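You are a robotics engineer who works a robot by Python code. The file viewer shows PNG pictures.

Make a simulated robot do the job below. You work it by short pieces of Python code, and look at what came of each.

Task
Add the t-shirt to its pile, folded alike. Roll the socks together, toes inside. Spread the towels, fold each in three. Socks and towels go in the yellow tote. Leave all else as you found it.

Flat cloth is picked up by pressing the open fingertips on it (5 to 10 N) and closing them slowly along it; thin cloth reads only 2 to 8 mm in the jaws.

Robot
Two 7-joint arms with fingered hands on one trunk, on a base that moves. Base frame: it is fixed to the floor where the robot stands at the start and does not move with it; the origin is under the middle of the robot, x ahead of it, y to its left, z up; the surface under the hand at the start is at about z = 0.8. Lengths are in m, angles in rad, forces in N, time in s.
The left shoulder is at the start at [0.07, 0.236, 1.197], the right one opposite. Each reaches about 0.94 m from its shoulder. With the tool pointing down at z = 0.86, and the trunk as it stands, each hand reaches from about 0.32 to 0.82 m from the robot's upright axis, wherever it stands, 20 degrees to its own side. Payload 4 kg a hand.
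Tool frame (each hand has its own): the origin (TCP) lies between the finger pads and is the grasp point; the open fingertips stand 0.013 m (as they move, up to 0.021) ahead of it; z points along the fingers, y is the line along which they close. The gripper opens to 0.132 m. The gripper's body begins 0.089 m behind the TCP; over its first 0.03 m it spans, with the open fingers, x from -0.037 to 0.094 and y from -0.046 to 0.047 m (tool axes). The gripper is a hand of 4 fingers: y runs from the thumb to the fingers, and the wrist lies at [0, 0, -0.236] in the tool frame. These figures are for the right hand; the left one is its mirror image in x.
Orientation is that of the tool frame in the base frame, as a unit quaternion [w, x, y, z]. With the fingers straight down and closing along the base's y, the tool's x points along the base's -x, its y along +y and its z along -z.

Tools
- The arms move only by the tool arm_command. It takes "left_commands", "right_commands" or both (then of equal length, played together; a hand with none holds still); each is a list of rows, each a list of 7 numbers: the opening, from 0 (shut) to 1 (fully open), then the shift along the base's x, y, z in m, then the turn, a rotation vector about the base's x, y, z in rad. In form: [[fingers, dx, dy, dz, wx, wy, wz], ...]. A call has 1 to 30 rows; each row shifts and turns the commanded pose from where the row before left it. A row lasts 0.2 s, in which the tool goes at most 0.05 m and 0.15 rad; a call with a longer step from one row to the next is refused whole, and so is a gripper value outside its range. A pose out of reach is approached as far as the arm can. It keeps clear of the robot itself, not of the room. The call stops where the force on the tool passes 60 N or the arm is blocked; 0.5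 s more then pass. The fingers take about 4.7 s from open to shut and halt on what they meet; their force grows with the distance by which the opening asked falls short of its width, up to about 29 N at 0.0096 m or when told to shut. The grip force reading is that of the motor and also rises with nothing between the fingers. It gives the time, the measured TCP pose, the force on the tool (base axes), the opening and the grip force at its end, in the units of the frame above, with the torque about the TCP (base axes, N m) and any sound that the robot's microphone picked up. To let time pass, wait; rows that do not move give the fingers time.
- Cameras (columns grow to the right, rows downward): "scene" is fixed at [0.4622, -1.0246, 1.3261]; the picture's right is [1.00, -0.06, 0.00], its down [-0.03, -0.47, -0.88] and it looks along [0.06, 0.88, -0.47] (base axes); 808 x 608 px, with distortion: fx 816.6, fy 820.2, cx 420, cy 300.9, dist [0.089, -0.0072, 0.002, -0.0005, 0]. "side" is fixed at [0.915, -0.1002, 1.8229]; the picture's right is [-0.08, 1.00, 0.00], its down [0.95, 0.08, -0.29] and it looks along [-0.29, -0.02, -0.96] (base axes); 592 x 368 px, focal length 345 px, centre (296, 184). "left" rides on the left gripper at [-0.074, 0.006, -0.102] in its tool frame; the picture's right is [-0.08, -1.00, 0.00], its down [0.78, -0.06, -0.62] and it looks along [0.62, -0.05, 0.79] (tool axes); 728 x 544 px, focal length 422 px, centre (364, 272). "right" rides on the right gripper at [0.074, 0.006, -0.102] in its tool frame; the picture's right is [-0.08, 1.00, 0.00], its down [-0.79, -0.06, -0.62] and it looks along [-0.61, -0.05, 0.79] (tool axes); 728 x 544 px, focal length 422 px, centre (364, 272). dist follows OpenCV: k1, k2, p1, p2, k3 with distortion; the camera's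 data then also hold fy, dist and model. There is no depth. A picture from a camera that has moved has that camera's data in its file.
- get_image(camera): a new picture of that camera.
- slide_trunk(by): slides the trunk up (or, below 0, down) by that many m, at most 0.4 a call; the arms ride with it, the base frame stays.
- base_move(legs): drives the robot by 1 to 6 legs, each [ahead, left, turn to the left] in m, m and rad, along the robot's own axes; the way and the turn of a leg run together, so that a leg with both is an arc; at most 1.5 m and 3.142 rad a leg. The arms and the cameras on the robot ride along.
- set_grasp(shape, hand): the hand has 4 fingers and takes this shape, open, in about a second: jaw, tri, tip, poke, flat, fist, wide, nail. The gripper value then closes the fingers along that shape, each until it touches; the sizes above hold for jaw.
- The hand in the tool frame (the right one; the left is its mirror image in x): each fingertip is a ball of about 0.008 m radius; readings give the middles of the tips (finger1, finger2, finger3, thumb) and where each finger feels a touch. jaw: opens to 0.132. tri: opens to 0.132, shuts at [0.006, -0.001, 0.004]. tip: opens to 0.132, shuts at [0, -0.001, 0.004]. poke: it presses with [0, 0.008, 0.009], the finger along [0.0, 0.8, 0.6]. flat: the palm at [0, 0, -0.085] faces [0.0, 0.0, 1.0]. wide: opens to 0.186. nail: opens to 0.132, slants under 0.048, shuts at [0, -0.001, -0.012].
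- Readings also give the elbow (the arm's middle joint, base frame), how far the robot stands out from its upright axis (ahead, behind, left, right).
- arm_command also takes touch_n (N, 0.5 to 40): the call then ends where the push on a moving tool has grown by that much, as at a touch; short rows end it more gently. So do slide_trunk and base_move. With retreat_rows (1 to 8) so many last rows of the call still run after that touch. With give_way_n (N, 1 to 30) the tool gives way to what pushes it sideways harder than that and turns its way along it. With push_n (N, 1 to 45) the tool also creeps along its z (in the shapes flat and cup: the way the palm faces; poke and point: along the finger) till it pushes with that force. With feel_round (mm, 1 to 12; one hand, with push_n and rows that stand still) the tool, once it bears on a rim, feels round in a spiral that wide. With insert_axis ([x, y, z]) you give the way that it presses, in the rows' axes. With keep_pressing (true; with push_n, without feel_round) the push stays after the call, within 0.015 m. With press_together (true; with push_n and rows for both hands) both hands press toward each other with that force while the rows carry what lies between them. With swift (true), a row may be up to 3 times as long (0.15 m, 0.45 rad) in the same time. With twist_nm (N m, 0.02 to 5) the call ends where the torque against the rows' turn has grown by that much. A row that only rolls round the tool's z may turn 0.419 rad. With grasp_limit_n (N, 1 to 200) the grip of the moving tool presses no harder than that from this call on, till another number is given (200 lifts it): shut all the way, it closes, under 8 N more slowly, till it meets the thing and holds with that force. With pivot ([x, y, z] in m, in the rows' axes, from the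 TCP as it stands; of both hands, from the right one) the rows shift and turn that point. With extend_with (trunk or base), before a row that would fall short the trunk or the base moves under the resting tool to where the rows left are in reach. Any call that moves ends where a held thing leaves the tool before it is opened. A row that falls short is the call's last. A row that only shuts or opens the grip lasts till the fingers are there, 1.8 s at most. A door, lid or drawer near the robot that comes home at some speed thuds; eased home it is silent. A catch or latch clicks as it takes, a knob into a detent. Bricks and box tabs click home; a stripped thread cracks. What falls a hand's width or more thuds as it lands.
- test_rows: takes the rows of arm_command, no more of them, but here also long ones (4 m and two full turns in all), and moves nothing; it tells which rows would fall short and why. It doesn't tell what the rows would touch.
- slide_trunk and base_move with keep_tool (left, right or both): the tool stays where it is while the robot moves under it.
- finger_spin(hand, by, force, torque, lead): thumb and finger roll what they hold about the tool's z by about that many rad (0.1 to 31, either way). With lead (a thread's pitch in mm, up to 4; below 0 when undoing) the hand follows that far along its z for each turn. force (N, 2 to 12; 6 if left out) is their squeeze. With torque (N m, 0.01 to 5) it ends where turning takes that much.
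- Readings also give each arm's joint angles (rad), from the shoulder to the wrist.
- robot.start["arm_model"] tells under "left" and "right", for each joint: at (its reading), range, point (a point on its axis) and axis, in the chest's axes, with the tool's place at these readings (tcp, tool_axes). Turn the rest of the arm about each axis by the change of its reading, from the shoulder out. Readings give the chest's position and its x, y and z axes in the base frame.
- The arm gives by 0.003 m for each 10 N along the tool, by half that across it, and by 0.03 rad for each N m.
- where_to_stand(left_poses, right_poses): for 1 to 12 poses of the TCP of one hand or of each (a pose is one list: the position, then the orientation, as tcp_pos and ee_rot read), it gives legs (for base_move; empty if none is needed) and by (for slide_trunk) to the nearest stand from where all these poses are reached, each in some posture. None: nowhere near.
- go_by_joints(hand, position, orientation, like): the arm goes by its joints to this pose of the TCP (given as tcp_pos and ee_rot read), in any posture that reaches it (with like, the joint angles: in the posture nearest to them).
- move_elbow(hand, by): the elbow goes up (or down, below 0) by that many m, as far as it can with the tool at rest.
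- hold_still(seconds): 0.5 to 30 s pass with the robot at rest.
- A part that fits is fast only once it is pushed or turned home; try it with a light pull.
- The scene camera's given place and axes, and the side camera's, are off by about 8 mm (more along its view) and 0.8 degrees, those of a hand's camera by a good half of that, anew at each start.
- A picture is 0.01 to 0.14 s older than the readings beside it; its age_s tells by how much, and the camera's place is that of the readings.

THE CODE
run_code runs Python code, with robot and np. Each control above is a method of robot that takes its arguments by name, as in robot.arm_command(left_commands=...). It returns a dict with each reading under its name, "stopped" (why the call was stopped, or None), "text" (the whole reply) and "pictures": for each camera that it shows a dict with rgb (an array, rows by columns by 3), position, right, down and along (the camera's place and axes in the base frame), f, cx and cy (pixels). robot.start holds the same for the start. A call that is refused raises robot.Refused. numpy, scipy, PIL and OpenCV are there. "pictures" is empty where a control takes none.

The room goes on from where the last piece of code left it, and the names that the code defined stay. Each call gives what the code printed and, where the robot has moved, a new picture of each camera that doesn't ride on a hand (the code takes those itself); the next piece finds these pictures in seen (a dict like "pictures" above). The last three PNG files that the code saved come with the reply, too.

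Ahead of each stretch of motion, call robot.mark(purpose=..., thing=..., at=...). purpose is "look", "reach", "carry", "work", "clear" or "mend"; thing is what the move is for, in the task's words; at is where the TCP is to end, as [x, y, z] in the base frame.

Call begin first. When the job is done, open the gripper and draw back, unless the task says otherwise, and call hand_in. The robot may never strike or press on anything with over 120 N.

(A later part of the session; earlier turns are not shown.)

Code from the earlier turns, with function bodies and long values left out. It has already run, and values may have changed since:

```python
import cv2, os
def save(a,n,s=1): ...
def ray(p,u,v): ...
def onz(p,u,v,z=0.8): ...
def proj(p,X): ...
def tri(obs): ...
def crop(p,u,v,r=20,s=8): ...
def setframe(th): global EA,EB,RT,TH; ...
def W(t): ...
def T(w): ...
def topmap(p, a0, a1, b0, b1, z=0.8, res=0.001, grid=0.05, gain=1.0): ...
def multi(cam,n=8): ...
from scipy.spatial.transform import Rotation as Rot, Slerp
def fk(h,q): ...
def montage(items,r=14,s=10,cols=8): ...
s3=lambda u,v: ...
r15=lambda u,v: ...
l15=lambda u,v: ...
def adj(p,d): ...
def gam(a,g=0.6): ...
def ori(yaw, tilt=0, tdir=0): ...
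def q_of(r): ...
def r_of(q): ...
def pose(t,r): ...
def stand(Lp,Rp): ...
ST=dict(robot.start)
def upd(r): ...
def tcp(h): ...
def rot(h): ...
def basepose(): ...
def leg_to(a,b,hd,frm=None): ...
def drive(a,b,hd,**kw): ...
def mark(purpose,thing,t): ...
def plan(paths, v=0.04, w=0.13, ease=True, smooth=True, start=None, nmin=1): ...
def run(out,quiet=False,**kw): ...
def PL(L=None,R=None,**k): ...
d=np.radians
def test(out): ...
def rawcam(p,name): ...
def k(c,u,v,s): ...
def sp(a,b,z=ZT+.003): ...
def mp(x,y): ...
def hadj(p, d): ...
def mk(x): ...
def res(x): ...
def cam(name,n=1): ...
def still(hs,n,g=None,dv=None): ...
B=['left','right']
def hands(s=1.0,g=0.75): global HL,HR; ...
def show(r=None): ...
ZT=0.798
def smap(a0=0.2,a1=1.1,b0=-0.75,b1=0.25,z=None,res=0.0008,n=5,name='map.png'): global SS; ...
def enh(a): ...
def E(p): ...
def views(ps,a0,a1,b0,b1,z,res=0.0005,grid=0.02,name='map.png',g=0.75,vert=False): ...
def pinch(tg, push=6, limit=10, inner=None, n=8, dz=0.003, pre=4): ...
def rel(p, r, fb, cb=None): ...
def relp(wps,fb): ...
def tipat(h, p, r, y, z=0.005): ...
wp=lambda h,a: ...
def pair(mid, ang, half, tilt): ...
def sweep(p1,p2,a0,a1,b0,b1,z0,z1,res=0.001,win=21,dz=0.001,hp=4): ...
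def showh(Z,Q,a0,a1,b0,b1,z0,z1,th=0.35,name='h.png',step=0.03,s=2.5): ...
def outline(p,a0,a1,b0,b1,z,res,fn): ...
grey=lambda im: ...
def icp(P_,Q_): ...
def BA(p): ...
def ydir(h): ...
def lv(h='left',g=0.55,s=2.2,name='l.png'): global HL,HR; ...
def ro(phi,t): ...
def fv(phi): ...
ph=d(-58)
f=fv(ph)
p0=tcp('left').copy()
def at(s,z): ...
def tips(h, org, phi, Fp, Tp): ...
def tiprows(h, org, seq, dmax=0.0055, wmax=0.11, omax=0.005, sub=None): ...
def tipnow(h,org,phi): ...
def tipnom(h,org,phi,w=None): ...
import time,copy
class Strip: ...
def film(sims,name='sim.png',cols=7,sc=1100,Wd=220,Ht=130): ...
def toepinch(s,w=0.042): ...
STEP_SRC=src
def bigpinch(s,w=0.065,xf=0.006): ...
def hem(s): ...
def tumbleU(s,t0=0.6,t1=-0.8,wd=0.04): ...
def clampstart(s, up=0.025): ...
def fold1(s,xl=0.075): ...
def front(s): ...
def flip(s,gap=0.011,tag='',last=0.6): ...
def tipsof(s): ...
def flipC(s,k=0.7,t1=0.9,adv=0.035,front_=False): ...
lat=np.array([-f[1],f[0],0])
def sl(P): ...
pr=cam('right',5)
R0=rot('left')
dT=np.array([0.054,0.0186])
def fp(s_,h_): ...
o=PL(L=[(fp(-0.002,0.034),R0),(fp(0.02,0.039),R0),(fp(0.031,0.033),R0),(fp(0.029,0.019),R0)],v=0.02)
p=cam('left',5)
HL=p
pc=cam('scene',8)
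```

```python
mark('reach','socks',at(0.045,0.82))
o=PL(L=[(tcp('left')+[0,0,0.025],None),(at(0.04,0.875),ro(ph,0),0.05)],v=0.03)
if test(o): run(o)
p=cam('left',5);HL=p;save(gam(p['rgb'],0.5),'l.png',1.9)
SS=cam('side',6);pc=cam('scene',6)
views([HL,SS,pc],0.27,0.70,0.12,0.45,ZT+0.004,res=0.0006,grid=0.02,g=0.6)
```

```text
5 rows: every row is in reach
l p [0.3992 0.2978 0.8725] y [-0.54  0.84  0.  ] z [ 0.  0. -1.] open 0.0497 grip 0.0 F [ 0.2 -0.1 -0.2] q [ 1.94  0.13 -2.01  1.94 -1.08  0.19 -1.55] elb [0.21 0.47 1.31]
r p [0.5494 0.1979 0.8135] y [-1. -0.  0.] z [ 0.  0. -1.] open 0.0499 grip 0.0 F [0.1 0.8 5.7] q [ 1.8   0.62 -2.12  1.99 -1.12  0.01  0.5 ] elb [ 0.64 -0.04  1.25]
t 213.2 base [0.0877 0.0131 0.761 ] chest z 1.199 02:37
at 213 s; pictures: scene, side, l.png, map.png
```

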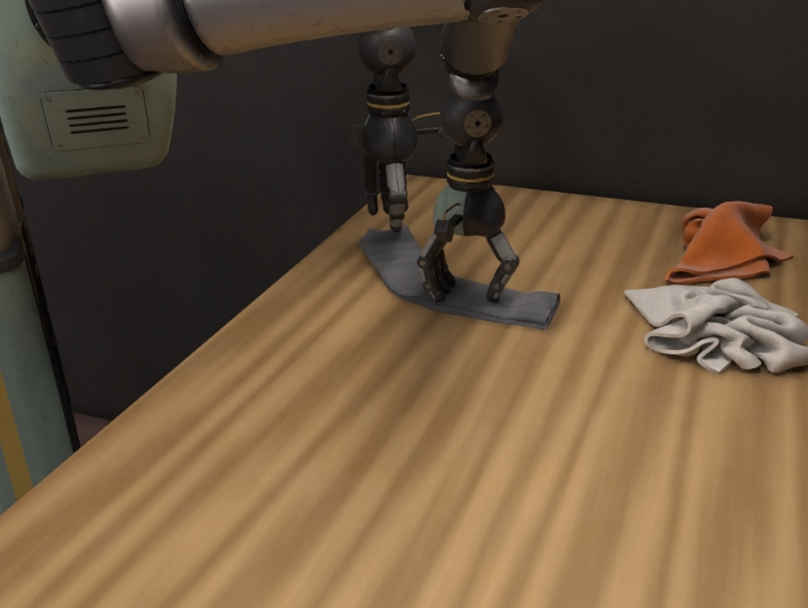

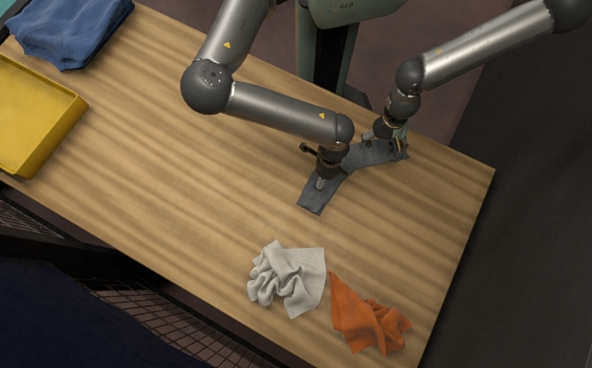

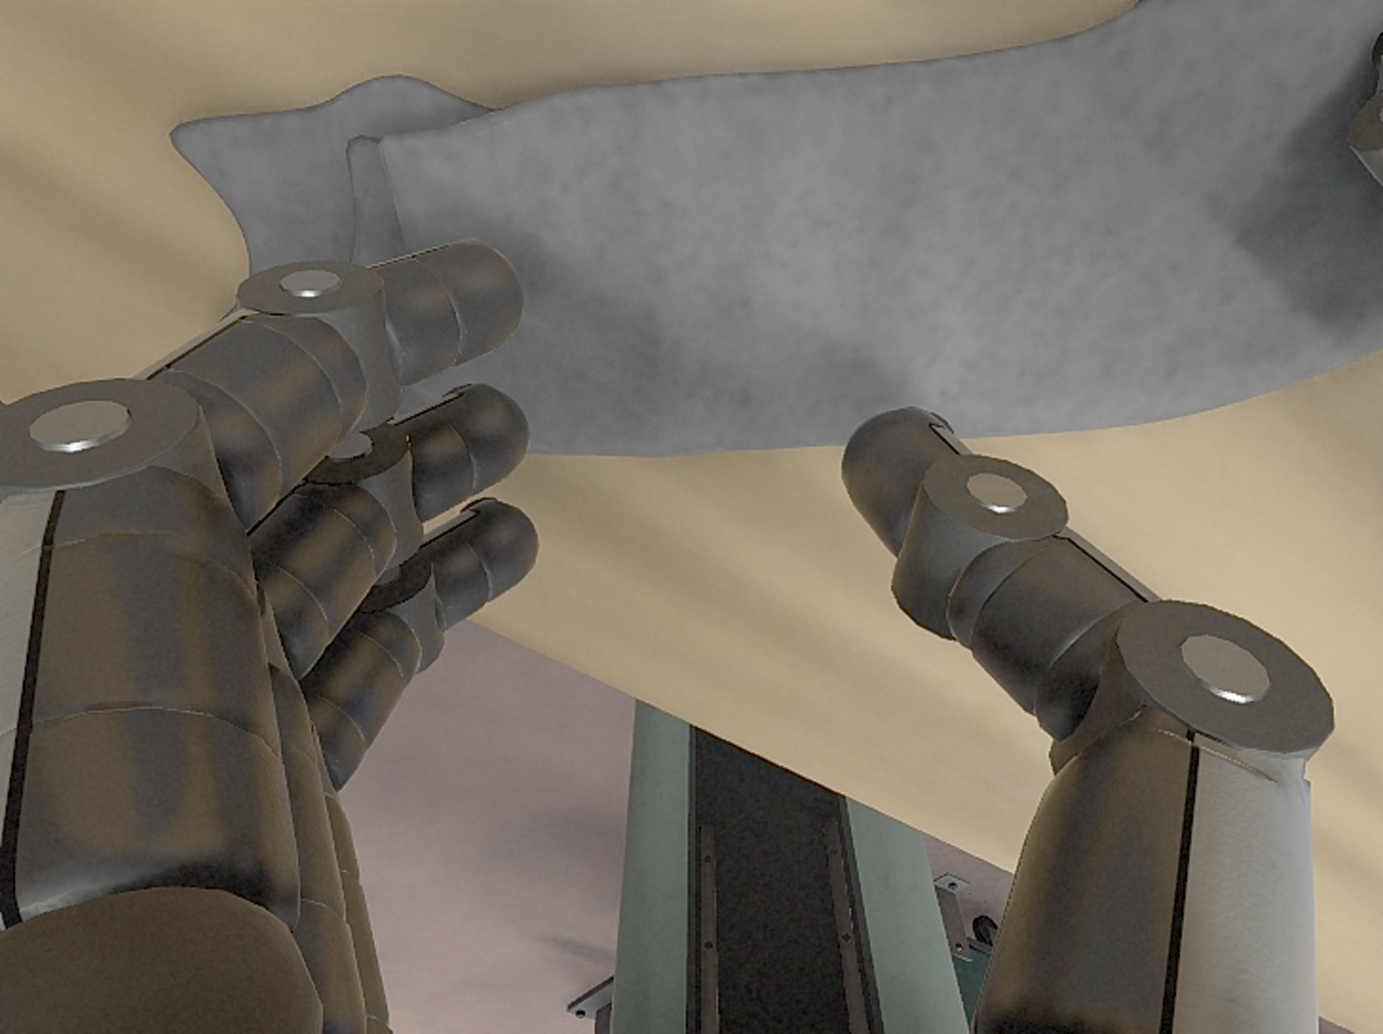

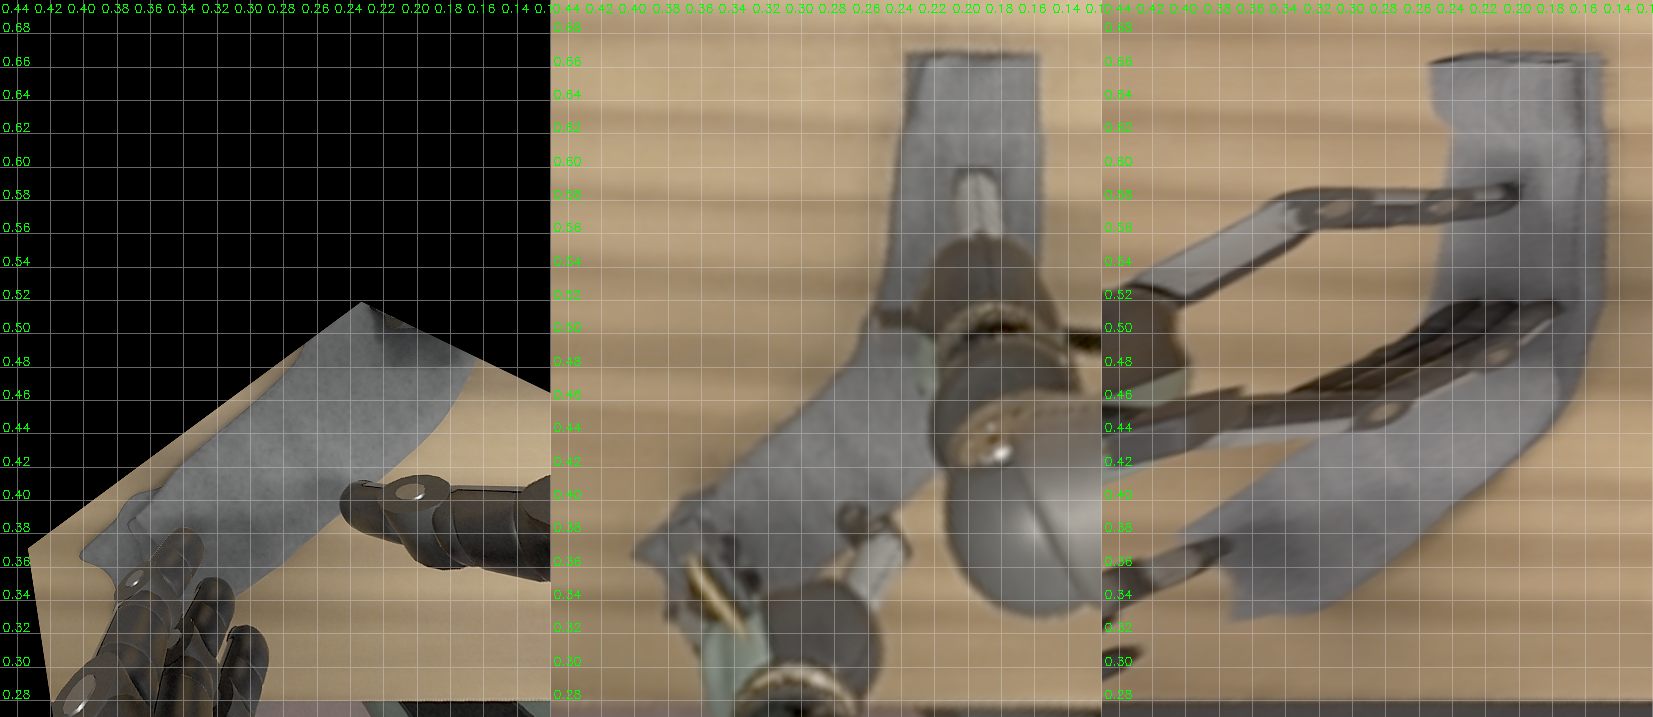

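```python
AM={h:{k_:np.array(v) for k_,v in robot.start['arm_model'][h].items()} for h in B}
def fk(h,q):
    m=AM[h];Rm=np.eye(3);t=np.zeros(3);pts=[];axs=[]
    for j in range(7):
        ax=Rm@m['axis'][j];pt=Rm@m['point'][j]+t;pts.append(pt);axs.append(ax)
        Rj=Rot.from_rotvec(ax/np.linalg.norm(ax)*(q[j]-m['at'][j])).as_matrix();Rm=Rj@Rm;t=Rj@(t-pt)+pt
    return Rm@m['tcp']+t,Rm@m['tool_axes'].T,np.array(pts),np.array(axs)
def ik(h,p,r,base,q0,cz=1.199,it=60):
    # p table frame, r as ori(); returns joints nearest q0 drifting to mid-range, error, elbow (table)
    Rb=Rot.from_rotvec([0,0,base[2]]).as_matrix();c=np.array([base[0],base[1],cz])
    pc_=Rb.T@(np.array(p)-c);Rc=Rb.T@RT.T@r.as_matrix();q=np.array(q0,float);lo,hi=AM[h]['range'].T
    for i in range(it):
        P_,R_,pts,axs=fk(h,q);e_=np.r_[pc_-P_,0.3*Rot.from_matrix(Rc@R_.T).as_rotvec()]
        J=np.vstack([np.cross(axs,P_-pts).T,0.3*axs.T]);Ji=J.T@np.linalg.inv(J@J.T+1e-4*np.eye(6))
        x_=(q-(lo+hi)/2)/((hi-lo)/2);g_=-0.25*x_**5*(i<it-10)
        dq=Ji@e_+(np.eye(7)-Ji@J)@g_;q=np.clip(q+dq*min(1,0.3/np.abs(dq).max()),lo,hi)
    return q,np.linalg.norm(e_),Rb@pts[3]+c,np.min(np.minimum(q-lo,hi-q))
print(ik('right',tcp('right'),rot('right'),basepose(),ST['right_joint angles']),ST['right_joint angles'])
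def tq(h,wps):
    rows=[];p=tcp(h);r=rot(h)
    for P_,R_ in [w[:2] for w in wps]:
        rows.append([0.3]+[float(v) for v in W(np.array(P_)-p)]+[float(v) for v in (R_*r.inv()).as_rotvec()]);p=np.array(P_);r=R_
    t=robot.test_rows(**{h+'_commands':rows})['text'];return ' | '.join(l for l in t.split('\n') if 'fingertips at' not in l)
b0=0.25
cyc=[([0.36,b0,0.87],ro(0,0)),([0.26,b0,0.82],ro(0,d(-40))),([0.255,b0,0.80],ro(0,d(-80))),([0.27,b0,0.86],ro(0,d(-30))),([0.30,b0,0.87],ro(0,d(20))),([0.36,b0,0.83],ro(0,d(60)))]
for base in [(0.05,-0.25,d(70)),(0.05,-0.2,d(55)),(0.05,-0.3,d(90)),(0.0,-0.25,d(80)),(0.09,-0.3,d(70))]:
    print(np.round(base,2),tq('right',relp(cyc,base))[:260])
    q=ST['right_joint angles']
    for P_,R_ in cyc:
        q,er,el,mg=ik('right',P_,R_,base,q);print('   ',np.round(q,2),'%.3f'%er,np.round(el,2),'%.2f'%mg)
```

```text
(array([ 1.7016,  0.6638, -1.9919,  1.9529, -1.218 , -0.0252,  0.4485]), np.float64(3.6781839208356e-16), array([ 0.6401, -0.0504,  1.2258]), np.float64(0.24810125349785284)) [1.805, 0.623, -2.122, 1.988, -1.117, 0.009, 0.496]
[ 0.05 -0.25  1.22] right hand would fall short: row 2, 3, 4, 5 (row 2: the arm would meet the other arm; short by 0.063 m and 0.401 rad; another posture of the arm reaches the last pose; with extend_with the robot looks for a place from which the rows are in reach)
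    [ 1.82  0.34 -2.03  1.48 -1.21  0.26  0.79] 0.000 [0.49 0.01 1.27] 0.25
    [ 1.68 -0.4  -2.38  1.05 -1.47  0.23  1.09] 0.041 [0.25 0.08 1.21] 0.00
    [ 2.1  -0.4  -2.57  1.07 -1.06  0.97  1.35] 0.391 [0.25 0.04 1.35] 0.00
    [ 1.86 -0.29 -2.26  1.3  -1.4   0.27  1.12] 0.000 [0.29 0.07 1.27] 0.07
    [ 1.68  0.46 -1.86  1.48 -1.11  0.39  0.73] 0.000 [ 0.52 -0.01  1.23] 0.36
    [ 1.39  0.51 -1.9   0.91 -0.93  1.16  0.25] 0.000 [ 0.54 -0.03  1.13] 0.54
[ 0.05 -0.2   0.96] right hand would fall short: row 2, 3, 4, 5 (row 2: the arm would meet the other arm; short by 0.102 m and 0.646 rad; another posture of the arm reaches the last pose; with extend_with the robot looks for a place from which the rows are in reach)
    [ 1.82  0.07 -2.01  1.42 -1.19  0.31  0.74] 0.000 [0.47 0.   1.27] 0.28
    [ 1.65 -0.4  -2.25  1.05 -1.47  0.08  1.06] 0.137 [0.33 0.06 1.2 ] 0.00
    [ 0.87 -0.4  -1.11  0.03 -1.33 -2.01  0.48] 0.294 [0.29 0.01 1.01] 0.00
    [ 1.43 -0.4  -0.74  0.03 -1.17 -2.01  3.  ] 0.990 [0.33 0.06 1.18] 0.00
    [ 2.6  -0.4  -1.87  0.03  1.47 -2.01  0.75] 1.200 [ 0.23 -0.07  1.47] 0.00
    [ 1.5  -0.26 -1.76  0.33  0.02 -2.01  2.01] 0.896 [0.32 0.06 1.16] 0.00
[ 0.05 -0.3   1.57] right hand would fall short: row 3, 4 (row 3: the arm would meet the other arm; short by 0.021 m and 0.698 rad; another posture of the arm reaches the last pose; with extend_with the robot looks for a place from which the rows are in reach)
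    [ 1.83  0.8  -2.04  1.63 -1.29  0.17  0.81] 0.000 [0.52 0.02 1.25] 0.18
    [ 1.74 -0.09 -2.43  1.29 -1.47  0.23  1.25] 0.000 [0.23 0.11 1.23] 0.00
    [ 2.09 -0.4  -2.57  1.1  -0.97  1.38  1.17] 0.513 [0.13 0.05 1.33] 0.00
    [ 1.89  0.11 -2.35  1.5  -1.38  0.24  1.24] 0.000 [0.3  0.1  1.29] 0.09
    [ 1.66  0.92 -1.82  1.62 -1.16  0.31  0.75] 0.000 [0.54 0.   1.21] 0.30
    [ 1.29  0.99 -1.72  1.08 -0.95  1.07  0.25] 0.000 [ 0.56 -0.03  1.14] 0.52
[ 0.   -0.25  1.4 ] right hand would fall short: row 2, 3, 4 (row 2: the arm would meet the other arm; short by 0.029 m and 0.192 rad; another posture of the arm reaches the last pose; with extend_with the robot looks for a place from which the rows are in reach)
    [ 1.83  0.71 -2.04  1.63 -1.27  0.18  0.73] 0.000 [0.49 0.01 1.26] 0.20
    [ 1.77 -0.15 -2.4   1.41 -1.45  0.16  1.26] 0.000 [0.23 0.12 1.24] 0.02
    [ 1.5  -0.4  -2.57  0.59 -1.46  1.04  0.99] 0.403 [0.15 0.11 1.15] 0.00
    [ 1.91  0.04 -2.32  1.59 -1.35  0.19  1.23] 0.000 [0.29 0.11 1.3 ] 0.11
    [ 1.68  0.81 -1.85  1.61 -1.16  0.35  0.67] 0.000 [ 0.52 -0.01  1.22] 0.31
    [ 1.4   0.81 -1.93  0.97 -0.96  1.21  0.16] 0.000 [ 0.51 -0.01  1.15] 0.50
[ 0.09 -0.3   1.22] right hand would fall short: row 2, 3, 4, 5 (row 2: the arm would meet the other arm; short by 0.071 m and 0.454 rad; another posture of the arm reaches the last pose; with extend_with the robot looks for a place from which the rows are in reach)
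    [ 1.78  0.15 -2.04  1.22 -1.22  0.35  0.74] 0.000 [ 0.47 -0.    1.26] 0.24
    [ 1.34 -0.4  -1.76  0.18 -1.47 -0.63  0.59] 0.194 [0.28 0.02 1.12] 0.00
    [ 0.89 -0.4  -1.65  0.43  0.   -2.01 -0.95] 0.190 [ 0.26 -0.04  1.  ] 0.00
    [ 0.82 -0.18 -0.92  1.23  0.09 -2.01 -1.26] 0.051 [ 0.34 -0.04  0.98] 0.00
    [ 0.64 -0.33 -0.08  1.39  0.26 -2.01 -1.88] 0.044 [ 0.3  -0.07  0.96] 0.00
    [ 0.94 -0.34  1.06  0.88 -0.26 -2.01 -1.9 ] 0.048 [ 0.34 -0.02  1.01] 0.00
at 213 s; pictures: scene, side
```

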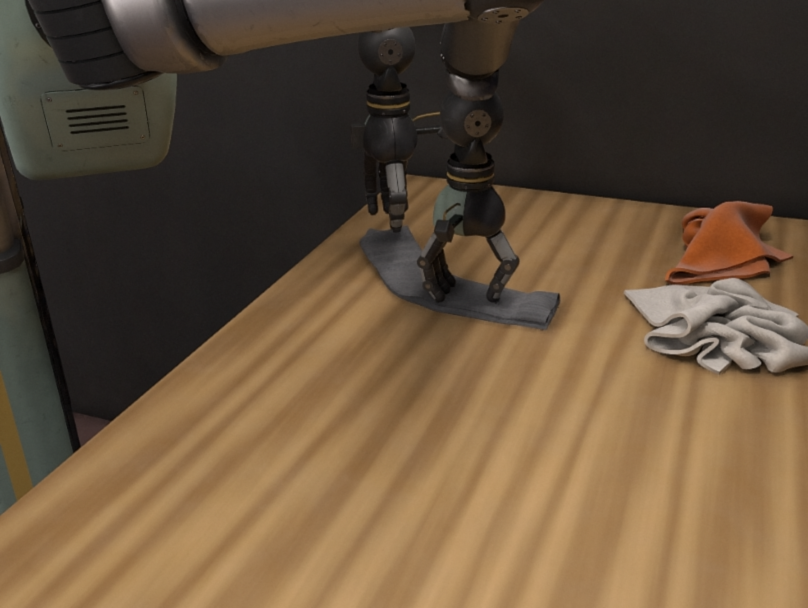

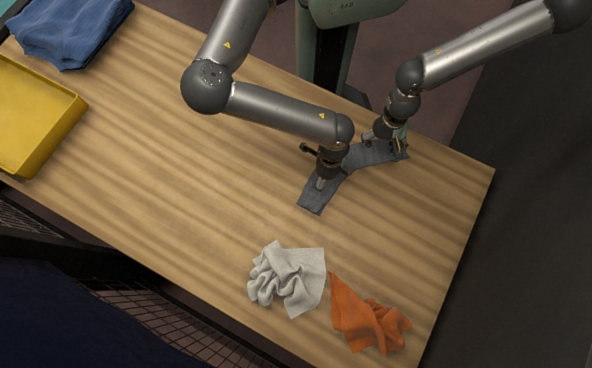

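```python
def cycle(b0,dz=0,tb=-70,tf=55):
    c=[([0.36,b0,0.85],ro(0,0)),([0.27,b0,0.83],ro(0,d(-35))),([0.255,b0,0.80],ro(0,d(tb))),([0.265,b0,0.85],ro(0,d(-40))),([0.28,b0,0.86],ro(0,d(0))),([0.30,b0,0.86],ro(0,d(30))),([0.34,b0,0.83],ro(0,d(tf)))]
    return [(np.array(p_)-[0,0,dz],r_) for p_,r_ in c]
for base,b0,dz in [((0.0,0.0,0),0.30,0.1),((0.0,-0.05,0),0.30,0.1),((-0.08,0.0,0),0.30,0.1),((-0.08,0.0,0),0.30,0.0),((0.03,-0.1,0),0.30,0.1),((0.03,-0.1,d(20)),0.30,0.1),((0.05,-0.1,d(40)),0.30,0.1),((0.088,0.013,d(43.6)),0.40,0.1),((0.0,-0.1,d(-20)),0.3,0.1)]:
    print(np.round(base,2),b0,dz,tq('left',relp(cycle(b0,dz),base))[:200])
    q=ST['left_joint angles'];out=[]
    for P_,R_ in cycle(b0):
        q,er,el,mg=ik('left',P_,R_,base,q,cz=1.199+dz,it=40);out.append('%.3f/%.2f'%(er,mg))
    print('    ',out)
```

```text
[0. 0. 0.] 0.3 0.1 left hand would fall short: row 5, 6, 7 (row 5: joint 4 at its end (1 is at the shoulder); short by 0.017 m and 0.681 rad; another posture of the arm reaches the last pose; with extend_with the robot 
     ['0.000/0.22', '0.000/0.05', '0.000/0.22', '0.000/0.02', '0.000/0.10', '0.000/0.13', '0.000/0.00']
[ 0.   -0.05  0.  ] 0.3 0.1 every row is in reach
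     ['0.000/0.23', '0.000/0.10', '0.000/0.20', '0.000/0.07', '0.000/0.13', '0.000/0.09', '0.021/0.00']
[-0.08  0.    0.  ] 0.3 0.1 left hand would fall short: row 7 (row 7: joint 3, 5 at its end (1 is at the shoulder); short by 0.015 m and 0.122 rad; the last pose is in reach with the trunk moved by 0.1 m; with extend_with the ro
     ['0.000/0.24', '0.000/0.13', '0.000/0.29', '0.000/0.09', '0.000/0.16', '0.000/0.14', '0.274/0.00']
[-0.08  0.    0.  ] 0.3 0.0 left hand would fall short: row 2, 3, 4, 5, 7 (row 2: joint 4 at its end (1 is at the shoulder); short by 0.036 m and 0.244 rad; the last pose is in reach with the trunk moved by 0.2 m; with extend_wi
     ['0.000/0.15', '0.078/0.00', '0.000/0.19', '0.119/0.00', '0.000/0.06', '0.000/0.10', '0.243/0.00']
[ 0.03 -0.1   0.  ] 0.3 0.1 left hand would fall short: row 7 (row 7: joint 1, 2 at its end (1 is at the shoulder); short by 0.039 m and 0.349 rad; another posture of the arm reaches the last pose; with extend_with the robot loo
     ['0.000/0.27', '0.000/0.15', '0.000/0.13', '0.000/0.13', '0.000/0.15', '0.000/0.02', '0.005/0.00']
[ 0.03 -0.1   0.35] 0.3 0.1 left hand would fall short: row 7 (row 7: joint 3, 5 at its end (1 is at the shoulder); short by 0.017 m and 0.14 rad; another posture of the arm reaches the last pose; with extend_with the robot look
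     ['0.000/0.25', '0.000/0.19', '0.000/0.45', '0.000/0.15', '0.000/0.18', '0.000/0.13', '0.293/0.00']
[ 0.05 -0.1   0.7 ] 0.3 0.1 left hand would fall short: row 7 (row 7: joint 3, 5 at its end (1 is at the shoulder); short by 0.031 m and 0.262 rad; no clear posture reaches the last pose from here; it does with the base 0.2 m ah
     ['0.000/0.29', '0.000/0.32', '0.000/0.61', '0.000/0.27', '0.000/0.26', '0.000/0.13', '0.381/0.00']
[0.09 0.01 0.76] 0.4 0.1 left hand would fall short: row 7 (row 7: joint 3, 5 at its end (1 is at the shoulder); short by 0.026 m and 0.227 rad; no clear posture reaches the last pose from here; it does with the base 0.0 m ah
     ['0.000/0.29', '0.000/0.27', '0.000/0.57', '0.000/0.22', '0.000/0.26', '0.000/0.15', '0.344/0.00']
[ 0.   -0.1  -0.35] 0.3 0.1 left hand would fall short: row 2, 3, 4, 5 (row 2: joint 2, 3 at its end (1 is at the shoulder); short by 0.017 m and 0.105 rad; another posture of the arm reaches the last pose; with extend_with the 
     ['0.000/0.30', '0.000/0.14', '0.001/0.00', '0.022/0.00', '0.000/0.12', '0.000/0.43', '0.137/0.00']
at 213 s; pictures: scene, side
```

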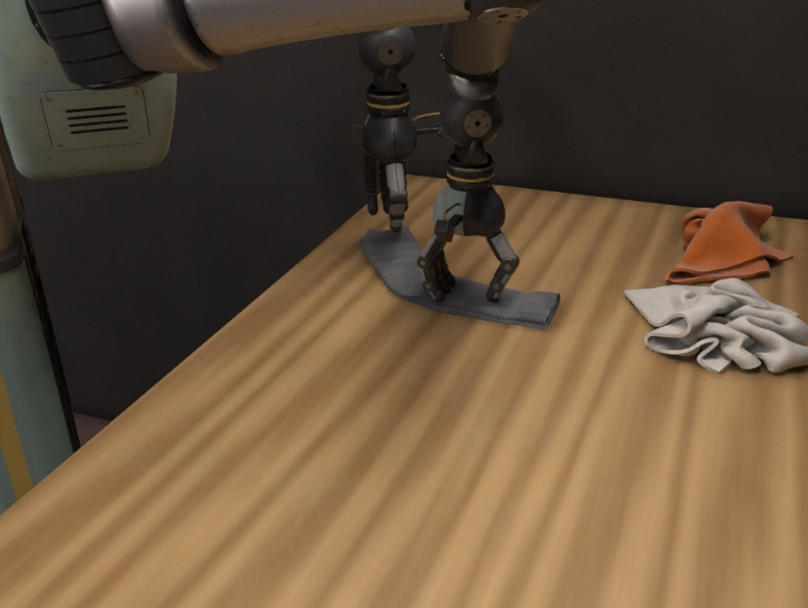

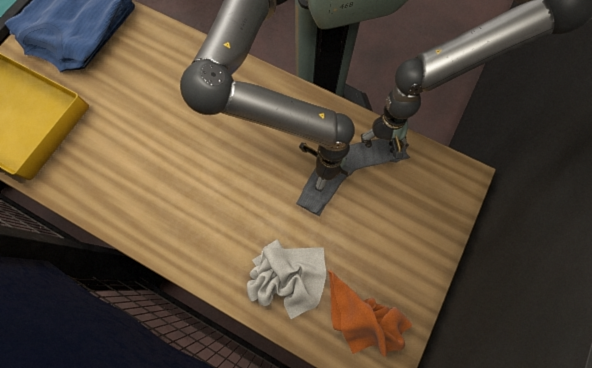

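```python
src=STEP_SRC.replace("pen=s.th/2-z.imag;","pen=np.where((z.real>s.xe+0.003)&(z.imag>-0.004),s.th/2-z.imag,-1);")
src=src.replace("    # digits\n","""    # edge
    c_=s.xe+0.003-0.003j;u=np.clip(((c_-z[I])*tc).real/l,0,1);D=z[I]+u*e-c_;dd=np.abs(D)+1e-9;nn=D/dd;pen=0.003+s.th/2-dd
    vr=(v[I]*(1-u)+v[J]*u)*nn.conj();N=np.where(pen>0,np.maximum(0,1000*pen-0.15*vr.real),0)*s.mt
    s.te=np.clip(s.te+400*vr.imag*dt,-N,N);fe=nn*(N/s.mt-1j*np.clip(s.te+0.05*vr.imag,-N,N));F[I]+=fe*(1-u);F[J]+=fe*u
    # digits
""").replace("3000*np.maximum(0,0.008-a.imag).sum()","3000*(np.maximum(0,0.008-a.imag)*(a.real>s.xe)).sum()")
ns={'np':np};exec(src,ns);Strip.step=ns['step'];Strip.xe=-1;Strip.te=0
def film(sims,name='sim.png',cols=7,sc=1100,Wd=220,Ht=150):
    rows=[]
    for s in sims:
        ims=[]
        for z,H,txt,xe in s.log:
            im=np.full((Ht,Wd,3),255,np.uint8);x0=z.real.min()-0.04
            P=lambda c:(int(((c.real-x0)*sc)*8),int((Ht-32-c.imag*sc)*8))
            cv2.rectangle(im,P(complex(max(xe,x0),0)),P(complex(x0+0.3,-0.03)),(235,205,150),-1,8,3);cv2.line(im,(0,0),(0,Ht),(0,0,0),1)
            a,dr=s.digits(H)
            for j in range(2): cv2.line(im,P(a[j]),P(a[j]+0.055*dr[j]),(170,170,170),int(0.016*sc),cv2.LINE_AA,3)
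            for j,c in enumerate([(220,0,0),(0,0,220)]): cv2.polylines(im,[np.array([P(q) for q in z[j*s.n:(j+1)*s.n]],np.int32)],False,c,2,cv2.LINE_AA,3)
            cv2.putText(im,txt+' x%.3f'%z.real.min(),(3,12),0,0.38,(0,100,0),1);ims.append(im)
        while len(ims)%cols: ims.append(np.full((Ht,Wd,3),230,np.uint8))
        rows+=[np.hstack(ims[i:i+cols]) for i in range(0,len(ims),cols)]
    save(np.vstack(rows),name)
Strip.snap=lambda s,txt='':(s.log.append((s.z.copy(),s.H.copy(),txt+' %d/%d'%tuple(np.degrees(s.ang.sum(1))),s.xe)),s)[1]
PAR=[dict(Lb=0.018,ky=70,mf=0.8),dict(Lb=0.024,ky=50,mf=0.8),dict(Lb=0.024,ky=120,fr=20,mf=1.0),dict(Lb=0.02,ky=30,mc=0.45,mf=0.8)]
def first(p_,ov=0.04,L=0.33):
    s=Strip(L=L,**p_);s.z[s.n:]+=0.017;s.xe=ov;e=ov;s.H=np.array([-0.05,0.05,0,0.05])
    s.go([None]*4,0.4);Tn=np.array([e+0.008,0.0138])
    s.H=np.array([e-0.03,0.0,-0.9,0.07]);s.gt([e-0.02,-0.04],Tn+[0,0.004],0.1);s.gt([e-0.013,-0.03],Tn,0.15,cap=4).snap('set')
    s.gt([e-0.018,-0.008],Tn,0.25,cap=4);s.gt([e-0.016,0.005],Tn,0.2,cap=4).snap('rise')
    s.go([None,None,None,0],0.25,grip=2,inner=1,cap=4).snap('clamp');return s
def over(s,xf,R_,t1=0.8):
    # xf: fold line; R_: cloth between fold and clamp
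    s.go([xf-R_*0.45,R_*0.9+0.004,0.0,None],0.3).snap('up');s.go([xf+R_*0.1,R_*0.9+0.008,0.5,None],0.25);s.go([xf+R_*0.65,0.03,t1,None],0.3).snap('down')
    F_,T_=tipsof(s);s.gt(F_+[0.004,-0.002],[F_[0]+0.06,0.018],0.35);s.gt([F_[0]+0.008,0.028],[F_[0]+0.07,0.028],0.2);s.go([None]*4,0.15,push=1.5).snap('press')
    s.go([None,0.09,None,None],0.2).go([None]*4,0.25).snap('off')
t0=time.time();S=[]
for p_ in PAR:
    s=first(p_);over(s,0.068,0.03);S.append(s)
print(time.time()-t0);film(S,cols=7);S1=copy.deepcopy(S)
```

```text
20.599570512771606
at 213 s; pictures: sim.png
```

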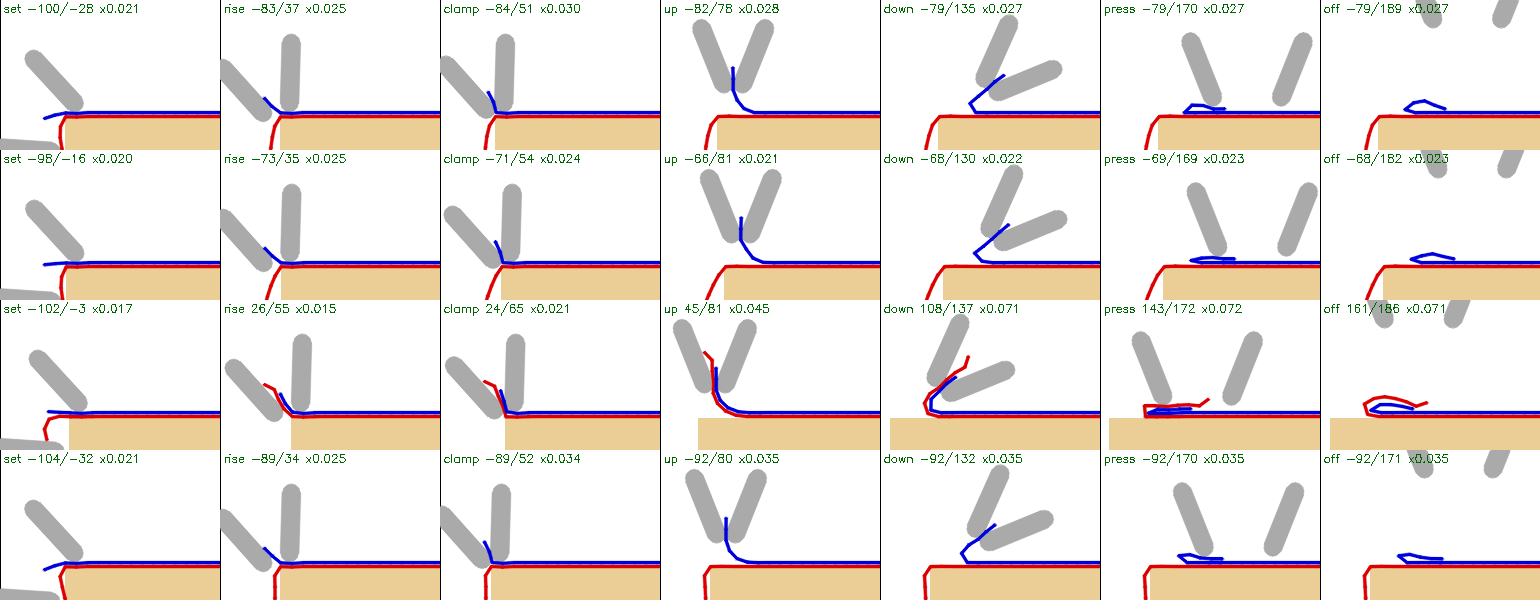

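```python
def arc(s,e,xt,ht,stack,tag=''):
    # fingers from under the overhang up round the thumb, then shut
    Tn=np.array([xt,ht]);s.H=np.array([e-0.04,0.03,-0.9,0.075]);s.gt([e-0.03,-0.03],Tn+[-0.002,0.02],0.1);s.gt([e-0.0115,-0.024],Tn,0.2,cap=4).snap('set')
    s.gt([e-0.0115,-0.008],Tn,0.15,cap=4)
    Rr=0.016+stack;l0=xt-(e-0.0115)
    for th in np.linspace(0.2,1,5)*min(1.3,l0/(0.008+stack/2)):
        l=l0-th*(0.008+stack/2);P_=Tn+Rr*np.array([-np.sin(th),-np.cos(th)])+l*np.array([-np.cos(th),np.sin(th)])
        if P_[0]>e-0.009: P_[1]=max(P_[1],0.0085)
        s.gt(P_,Tn,0.08,cap=4)
    s.snap('arc');s.go([None,None,None,0],0.25,grip=2,inner=1,cap=4).snap('clamp')
def first(p_,ov=0.025,L=0.33):
    s=Strip(L=L,**p_);s.z[s.n:]+=0.017;s.xe=ov;s.H=np.array([-0.05,0.05,0,0.05]);s.go([None]*4,0.3);arc(s,ov,0.048,0.0138,0.007);return s
t0=time.time();S=[]
for p_ in PAR:
    s=first(p_);over(s,0.062,0.028);S.append(s)
print(time.time()-t0);film(S,cols=7);S1=copy.deepcopy(S)
```

```text
19.060783624649048
at 213 s; pictures: sim.png
```

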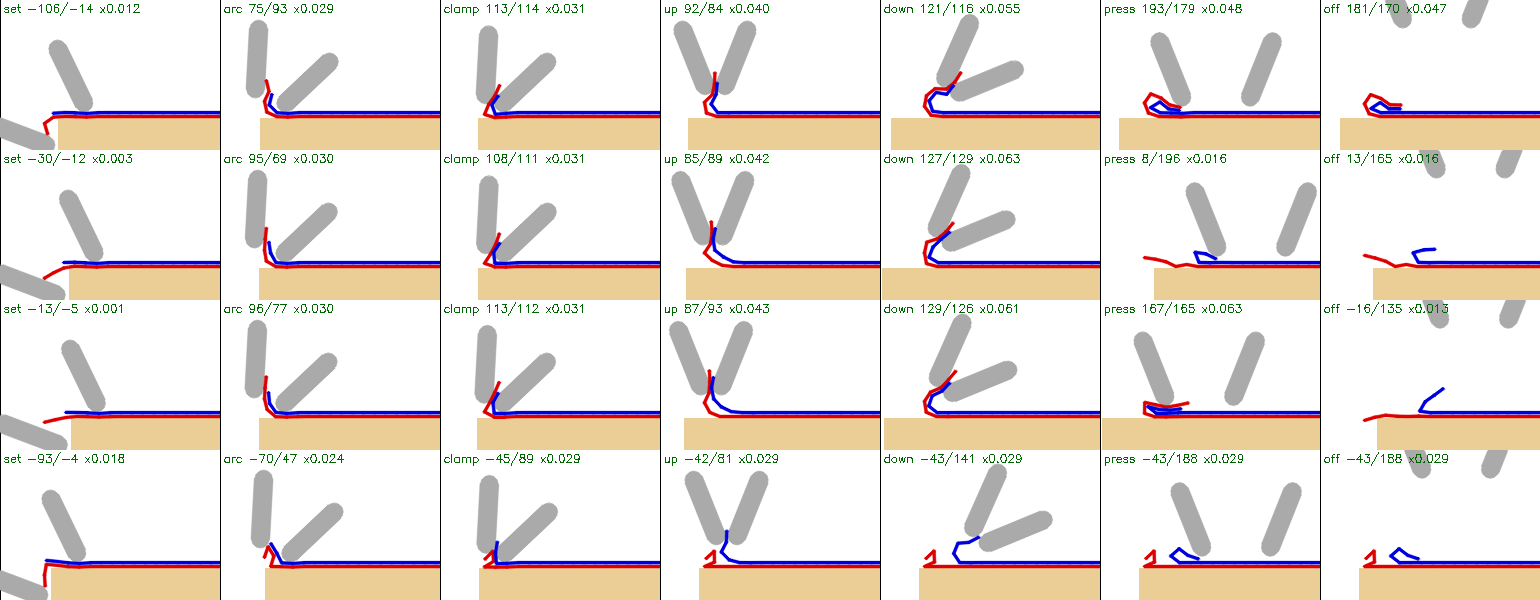

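```python
def over(s,xf,R_,t1=0.78,hi=0.006,hp=0.03):
    s.go([xf-R_*0.5,R_*0.85+hi,-0.1,None],0.3);s.go([xf-R_*0.1,R_+hi,0.25,None],0.2).snap('up');s.go([xf+R_*0.4,R_*0.8+hi,0.6,None],0.2);s.go([xf+R_*0.8,hp+0.004,t1,None],0.25).snap('down')
    F_,T_=tipsof(s);s.gt(F_+[0.002,-0.002],[F_[0]+0.06,T_[1]],0.35);x0=s.z.real.min();s.gt([x0+0.014,hp+0.012],[x0+0.06,hp+0.012],0.25);s.go([None,hp-0.005,None,None],0.1,cap=3);s.go([None]*4,0.15,push=2.5).snap('press')
def edgeflip(s,ov=0.02,ht=0.022,extra=0.008,hi=0.006,hp=0.034):
    x0=s.z.real.min();Lp=front(s)-x0;e=x0+ov;s.xe=e;F_,T_=tipsof(s)
    Tn=np.array([e+0.006,ht])
    s.gt(F_+[-0.02,0.015],Tn+[0.01,0.002],0.2);s.gt([e-0.045,0.01],Tn,0.2);s.gt([e-0.035,-0.022],Tn,0.15);s.gt([e-0.0115,-0.018],Tn,0.15).snap('set')
    s.gt([e-0.013,0.0],Tn,0.2);s.gt([e-0.013,0.009],Tn+[0,0.003],0.1);s.go([None,None,None,0],0.25,grip=2,inner=0,cap=4).snap('clamp')
    R_=Lp-0.012+extra;over(s,x0+Lp+extra,R_,hi=hi,hp=hp)
t0=time.time();S=[]
for p_ in PAR[:3]:
    s=first(p_,L=0.36);over(s,0.075,0.042,hp=0.026);S.append(s)
S1=copy.deepcopy(S)
for s in S:
    s.log=s.log[-1:];edgeflip(s);s.go([None,0.09,None,None],0.2).go([None]*4,0.25).snap('off')
print(time.time()-t0);film(S,cols=7)
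```

```text
28.76033306121826
at 213 s; pictures: sim.png
```

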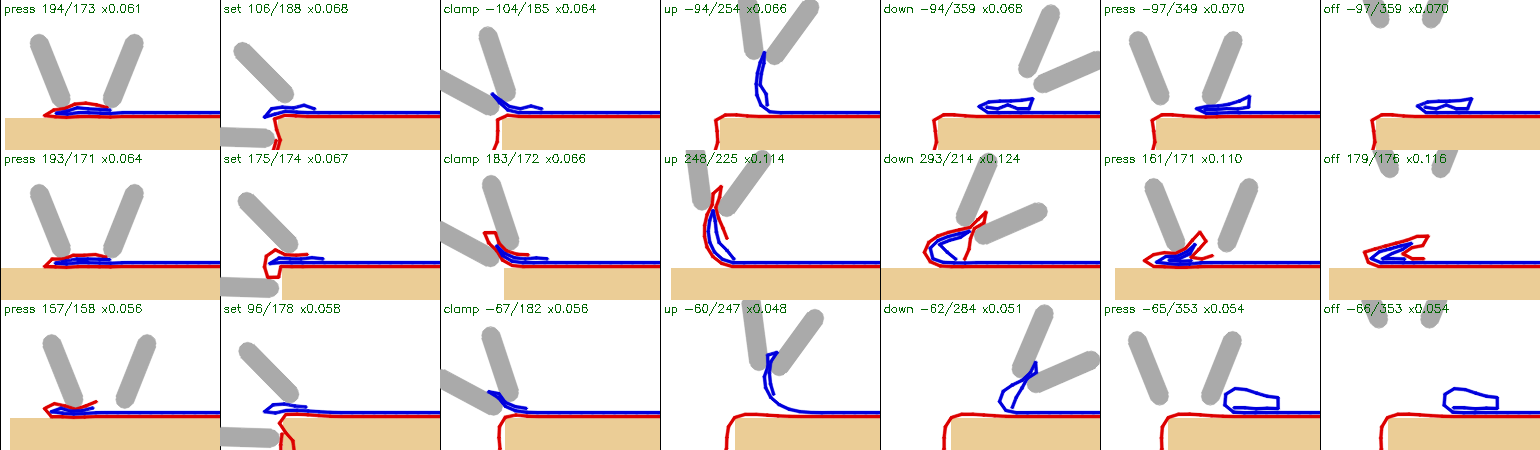

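```python
def over1(s,xf,R_,t1=0.78):
    s.go([xf-R_*0.5,R_*0.85+0.006,-0.1,None],0.3);s.go([xf-R_*0.1,R_+0.006,0.25,None],0.2);s.go([xf+R_*0.4,R_*0.8+0.006,0.6,None],0.2);s.go([xf+R_*0.8,0.028,t1,None],0.25)
    F_,T_=tipsof(s);s.gt([F_[0],0.031],[F_[0]+0.055,0.018],0.3);s.gt([F_[0],0.022],[F_[0]+0.055,0.026],0.15,cap=2).snap('laid')
def pinflip(s,back=0.012,ov=0.016,lift=0.018,walk=True,th1=1.15):
    x0=s.z.real.min();x1=front(s);xt=x1-back;F_,T_=tipsof(s)
    if walk:
        s.gt(F_,[max(xt,F_[0]+0.02),0.04],0.15,cap=2);s.gt(F_+[0,0.0005],[max(xt,F_[0]+0.02),F_[1]],0.15,cap=2);xt=max(xt,F_[0]+0.02)
    else: s.gt([x0-0.01,0.07],[xt,0.06],0.2);s.gt([x0-0.01,0.05],[xt,0.038],0.15,cap=2)
    F_,T_=tipsof(s);s.gt(F_+[-0.01,0.02],T_,0.12,cap=2);s.go([None]*4,0.25,push=2);F_,Tn=tipsof(s)
    x0=s.z.real.min();e=x0+ov;s.xe=e
    s.gt([x0-0.02,0.035],Tn,0.15,cap=4);s.gt([x0-0.022,-0.015],Tn,0.2,cap=4);s.gt([e-0.0115,-0.016],Tn,0.12,cap=4).snap('set');s.gt([e-0.0115,-0.008],Tn,0.1,cap=4)
    st=Tn[1]-0.008;Rr=0.016+st;l0=xt-(e-0.0115)
    for th in np.linspace(0.2,1,5)*th1:
        l=max(0,l0-th*(0.008+st/2));P_=Tn+Rr*np.array([-np.sin(th),-np.cos(th)])+l*np.array([-np.cos(th),np.sin(th)])
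        if P_[0]>e-0.009: P_[1]=max(P_[1],0.0085)
        s.gt(P_,Tn,0.08,cap=4)
    s.snap('arc');F_,T_=tipsof(s);hm=max(F_[1]-0.004,Tn[1]+0.008)
    s.gt([F_[0],hm],[Tn[0]+0.004,hm],0.2);s.go([None,None,None,0],0.25,grip=2,inner=-1,cap=4).snap('clamp');x,y=s.H[:2]
    s.go([x+0.012,y+lift,0.3,None],0.25);s.go([x+0.035,y+lift-0.003,0.78,None],0.25);s.go([x+0.05,0.036,0.78,None],0.2).snap('over')
    F_,T_=tipsof(s);s.gt([F_[0]+0.006,F_[1]-0.003],[F_[0]+0.07,0.02],0.35);s.gt([F_[0]+0.008,0.032],[F_[0]+0.07,0.035],0.2,cap=2).snap('press')
    s.go([None,0.09,None,None],0.2).go([None]*4,0.25).snap('off')
t0=time.time();S=[]
for p_ in PAR[:3]:
    s=first(p_,L=0.36);s.log=[];over1(s,0.072,0.04);S.append(s)
S1=copy.deepcopy(S)
for s in S: pinflip(s)
S2=copy.deepcopy(S)
print(time.time()-t0);film(S,cols=7)
```

```text
29.297054052352905
at 213 s; pictures: sim.png
```

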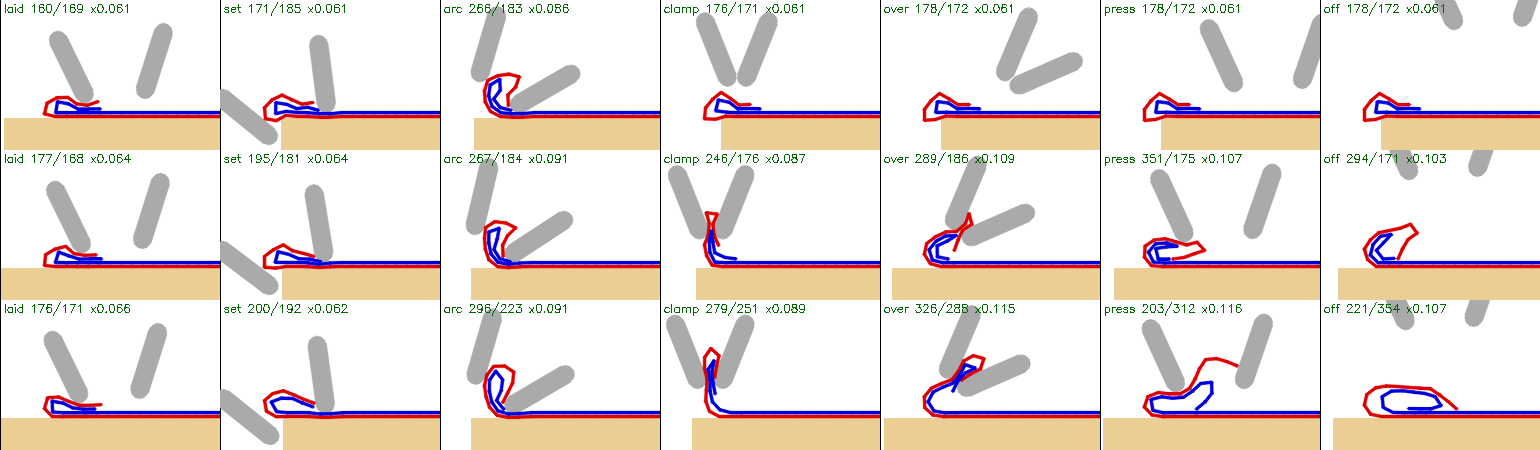

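```python
P=lambda u,v,h=0.004:T(onz(HL,u/1.9,v/1.9,ZT+h))[:2]
far=np.array([P(*x_) for x_ in [(560,92),(780,72),(960,55)]]);near=np.array([P(*x_) for x_ in [(560,455),(840,445),(1100,428)]])
print(far,near)
for e_ in (far,near): print(np.degrees(np.arctan2(*(e_[-1]-e_[0])[::-1])))
print('ear',P(172,132),'notch',P(250,265),'Bend',P(350,145,0.008),P(355,255,0.008),'instep',P(1100,25))
print('edge',P(470,622,0),P(1000,866,0))
ph=d(-51);f=fv(ph);lat=np.array([-f[1],f[0],0])
c=(far[0]+near[0])/2;print(c,[(x_-c)@lat[:2] for x_ in np.r_[far,near]],[( (x_-c)@f[:2],(x_-c)@lat[:2]) for x_ in (P(172,132),P(250,265),P(350,145,0.008),P(355,255,0.008),P(1100,25))])
```

```text
[[0.4185 0.3444]
 [0.4461 0.3128]
 [0.4682 0.2876]] [[0.3467 0.3018]
 [0.3915 0.2466]
 [0.4336 0.1982]]
-48.79793454827666
-50.011994808682715
ear [0.3668 0.4024] notch [0.3492 0.3813] Bend [0.3871 0.3724] [0.3671 0.3633] instep [0.4867 0.2707]
edge [0.2745 0.2916] [0.2769 0.049 ]
[0.3826 0.3231] [np.float64(0.04129644000975587), np.float64(0.042852967006452664), np.float64(0.044198414294608586), np.float64(-0.04129644000975587), np.float64(-0.04126673340321182), np.float64(-0.03896594267626208)] [(np.float64(-0.07151177948504206), np.float64(0.037596418747817655)), (np.float64(-0.06630162718733405), np.float64(0.010647615787358363)), (np.float64(-0.035478955295721155), np.float64(0.03455991805356269)), (np.float64(-0.04100950192224386), np.float64(0.013194339319664532)), (np.float64(0.10624115845805665), np.float64(0.04791620441451056))]
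at 213 s; pictures: none, as the robot has not moved
```

```python
def cycle(b0,dz=0,tb=-58,tf=48):
    c=[([0.35,b0,0.85],ro(0,0)),([0.28,b0,0.83],ro(0,d(-30))),([0.27,b0,0.80],ro(0,d(tb))),([0.28,b0,0.83],ro(0,d(-30))),([0.30,b0,0.86],ro(0,d(0))),([0.33,b0,0.86],ro(0,d(30))),([0.37,b0,0.83],ro(0,d(tf))),([0.38,b0+0.02,0.83],ro(d(45),d(tf)))]
    return [(np.array(p_)-[0,0,dz],r_) for p_,r_ in c]
res=[]
for base in [(0.06,-0.06,0),(0.06,-0.12,0),(0.02,-0.08,0),(0.06,-0.1,d(15)),(0.088,-0.05,d(15)),(0.088,-0.08,d(30)),(0.088,0.013,d(43.6))]:
  for dz in (0.14,0.22):
    q=ST['left_joint angles'];out=[];eb=[]
    for P_,R_ in cycle(0.26):
        q,er,el,mg=ik('left',P_,R_,base,q,cz=1.199+dz,it=30);out.append(mg if er<0.002 else -er);eb.append(el[1])
    print(np.round(base,2),dz,np.round(out,2),'elbow b %.2f'%max(eb),tq('left',relp(cycle(0.26,dz),base))[:100])
```

```text
[ 0.06 -0.06  0.  ] 0.14 [0.26 0.14 0.2  0.14 0.13 0.12 0.1  0.23] elbow b 0.51 every row is in reach
[ 0.06 -0.06  0.  ] 0.22 [0.47 0.41 0.27 0.4  0.35 0.17 0.1  0.28] elbow b 0.50 every row is in reach
[ 0.06 -0.12  0.  ] 0.14 [0.32 0.2  0.18 0.2  0.19 0.06 0.05 0.17] elbow b 0.46 every row is in reach
[ 0.06 -0.12  0.  ] 0.22 [0.52 0.46 0.27 0.46 0.4  0.14 0.06 0.3 ] elbow b 0.45 every row is in reach
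[ 0.02 -0.08  0.  ] 0.14 [0.34 0.17 0.23 0.17 0.21 0.12 0.06 0.21] elbow b 0.50 every row is in reach
[ 0.02 -0.08  0.  ] 0.22 [ 0.53  0.43  0.31  0.43  0.42  0.16 -0.02  0.24] elbow b 0.48 every row is in reach
[ 0.06 -0.1   0.26] 0.14 [0.3  0.2  0.43 0.2  0.17 0.15 0.   0.16] elbow b 0.48 every row is in reach
[ 0.06 -0.1   0.26] 0.22 [ 0.44  0.45  0.47  0.44  0.3   0.16 -0.19 -0.03] elbow b 0.47 left hand would fall short: row 7, 8 (row 7: joint 3, 5 at its end (1 is at the shoulder); short by 
[ 0.09 -0.05  0.26] 0.14 [0.28 0.14 0.36 0.14 0.15 0.18 0.09 0.23] elbow b 0.52 every row is in reach
[ 0.09 -0.05  0.26] 0.22 [ 0.41  0.4   0.4   0.39  0.26  0.19 -0.    0.26] elbow b 0.50 every row is in reach
[ 0.09 -0.08  0.52] 0.14 [ 0.29  0.22  0.52  0.22  0.22  0.17 -0.18 -0.03] elbow b 0.48 left hand would fall short: row 7, 8 (row 7: joint 3, 5 at its end (1 is at the shoulder); short by 
[ 0.09 -0.08  0.52] 0.22 [ 0.37  0.46  0.62  0.46  0.26  0.15 -0.31 -0.14] elbow b 0.46 left hand would fall short: row 7, 8 (row 7: joint 3, 5 at its end (1 is at the shoulder); short by 
[0.09 0.01 0.76] 0.14 [ 0.3   0.26  0.34  0.26  0.26  0.16 -0.25 -0.07] elbow b 0.52 left hand would fall short: row 7, 8 (row 7: the arm would meet the other arm; short by 0.045 m and 
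[0.09 0.01 0.76] 0.22 [ 0.3   0.5   0.46  0.5   0.22  0.08 -0.35 -0.19] elbow b 0.50 left hand would fall short: row 7, 8 (row 7: the arm would meet the other arm; short by 0.052 m and
at 213 s; pictures: scene, side
```

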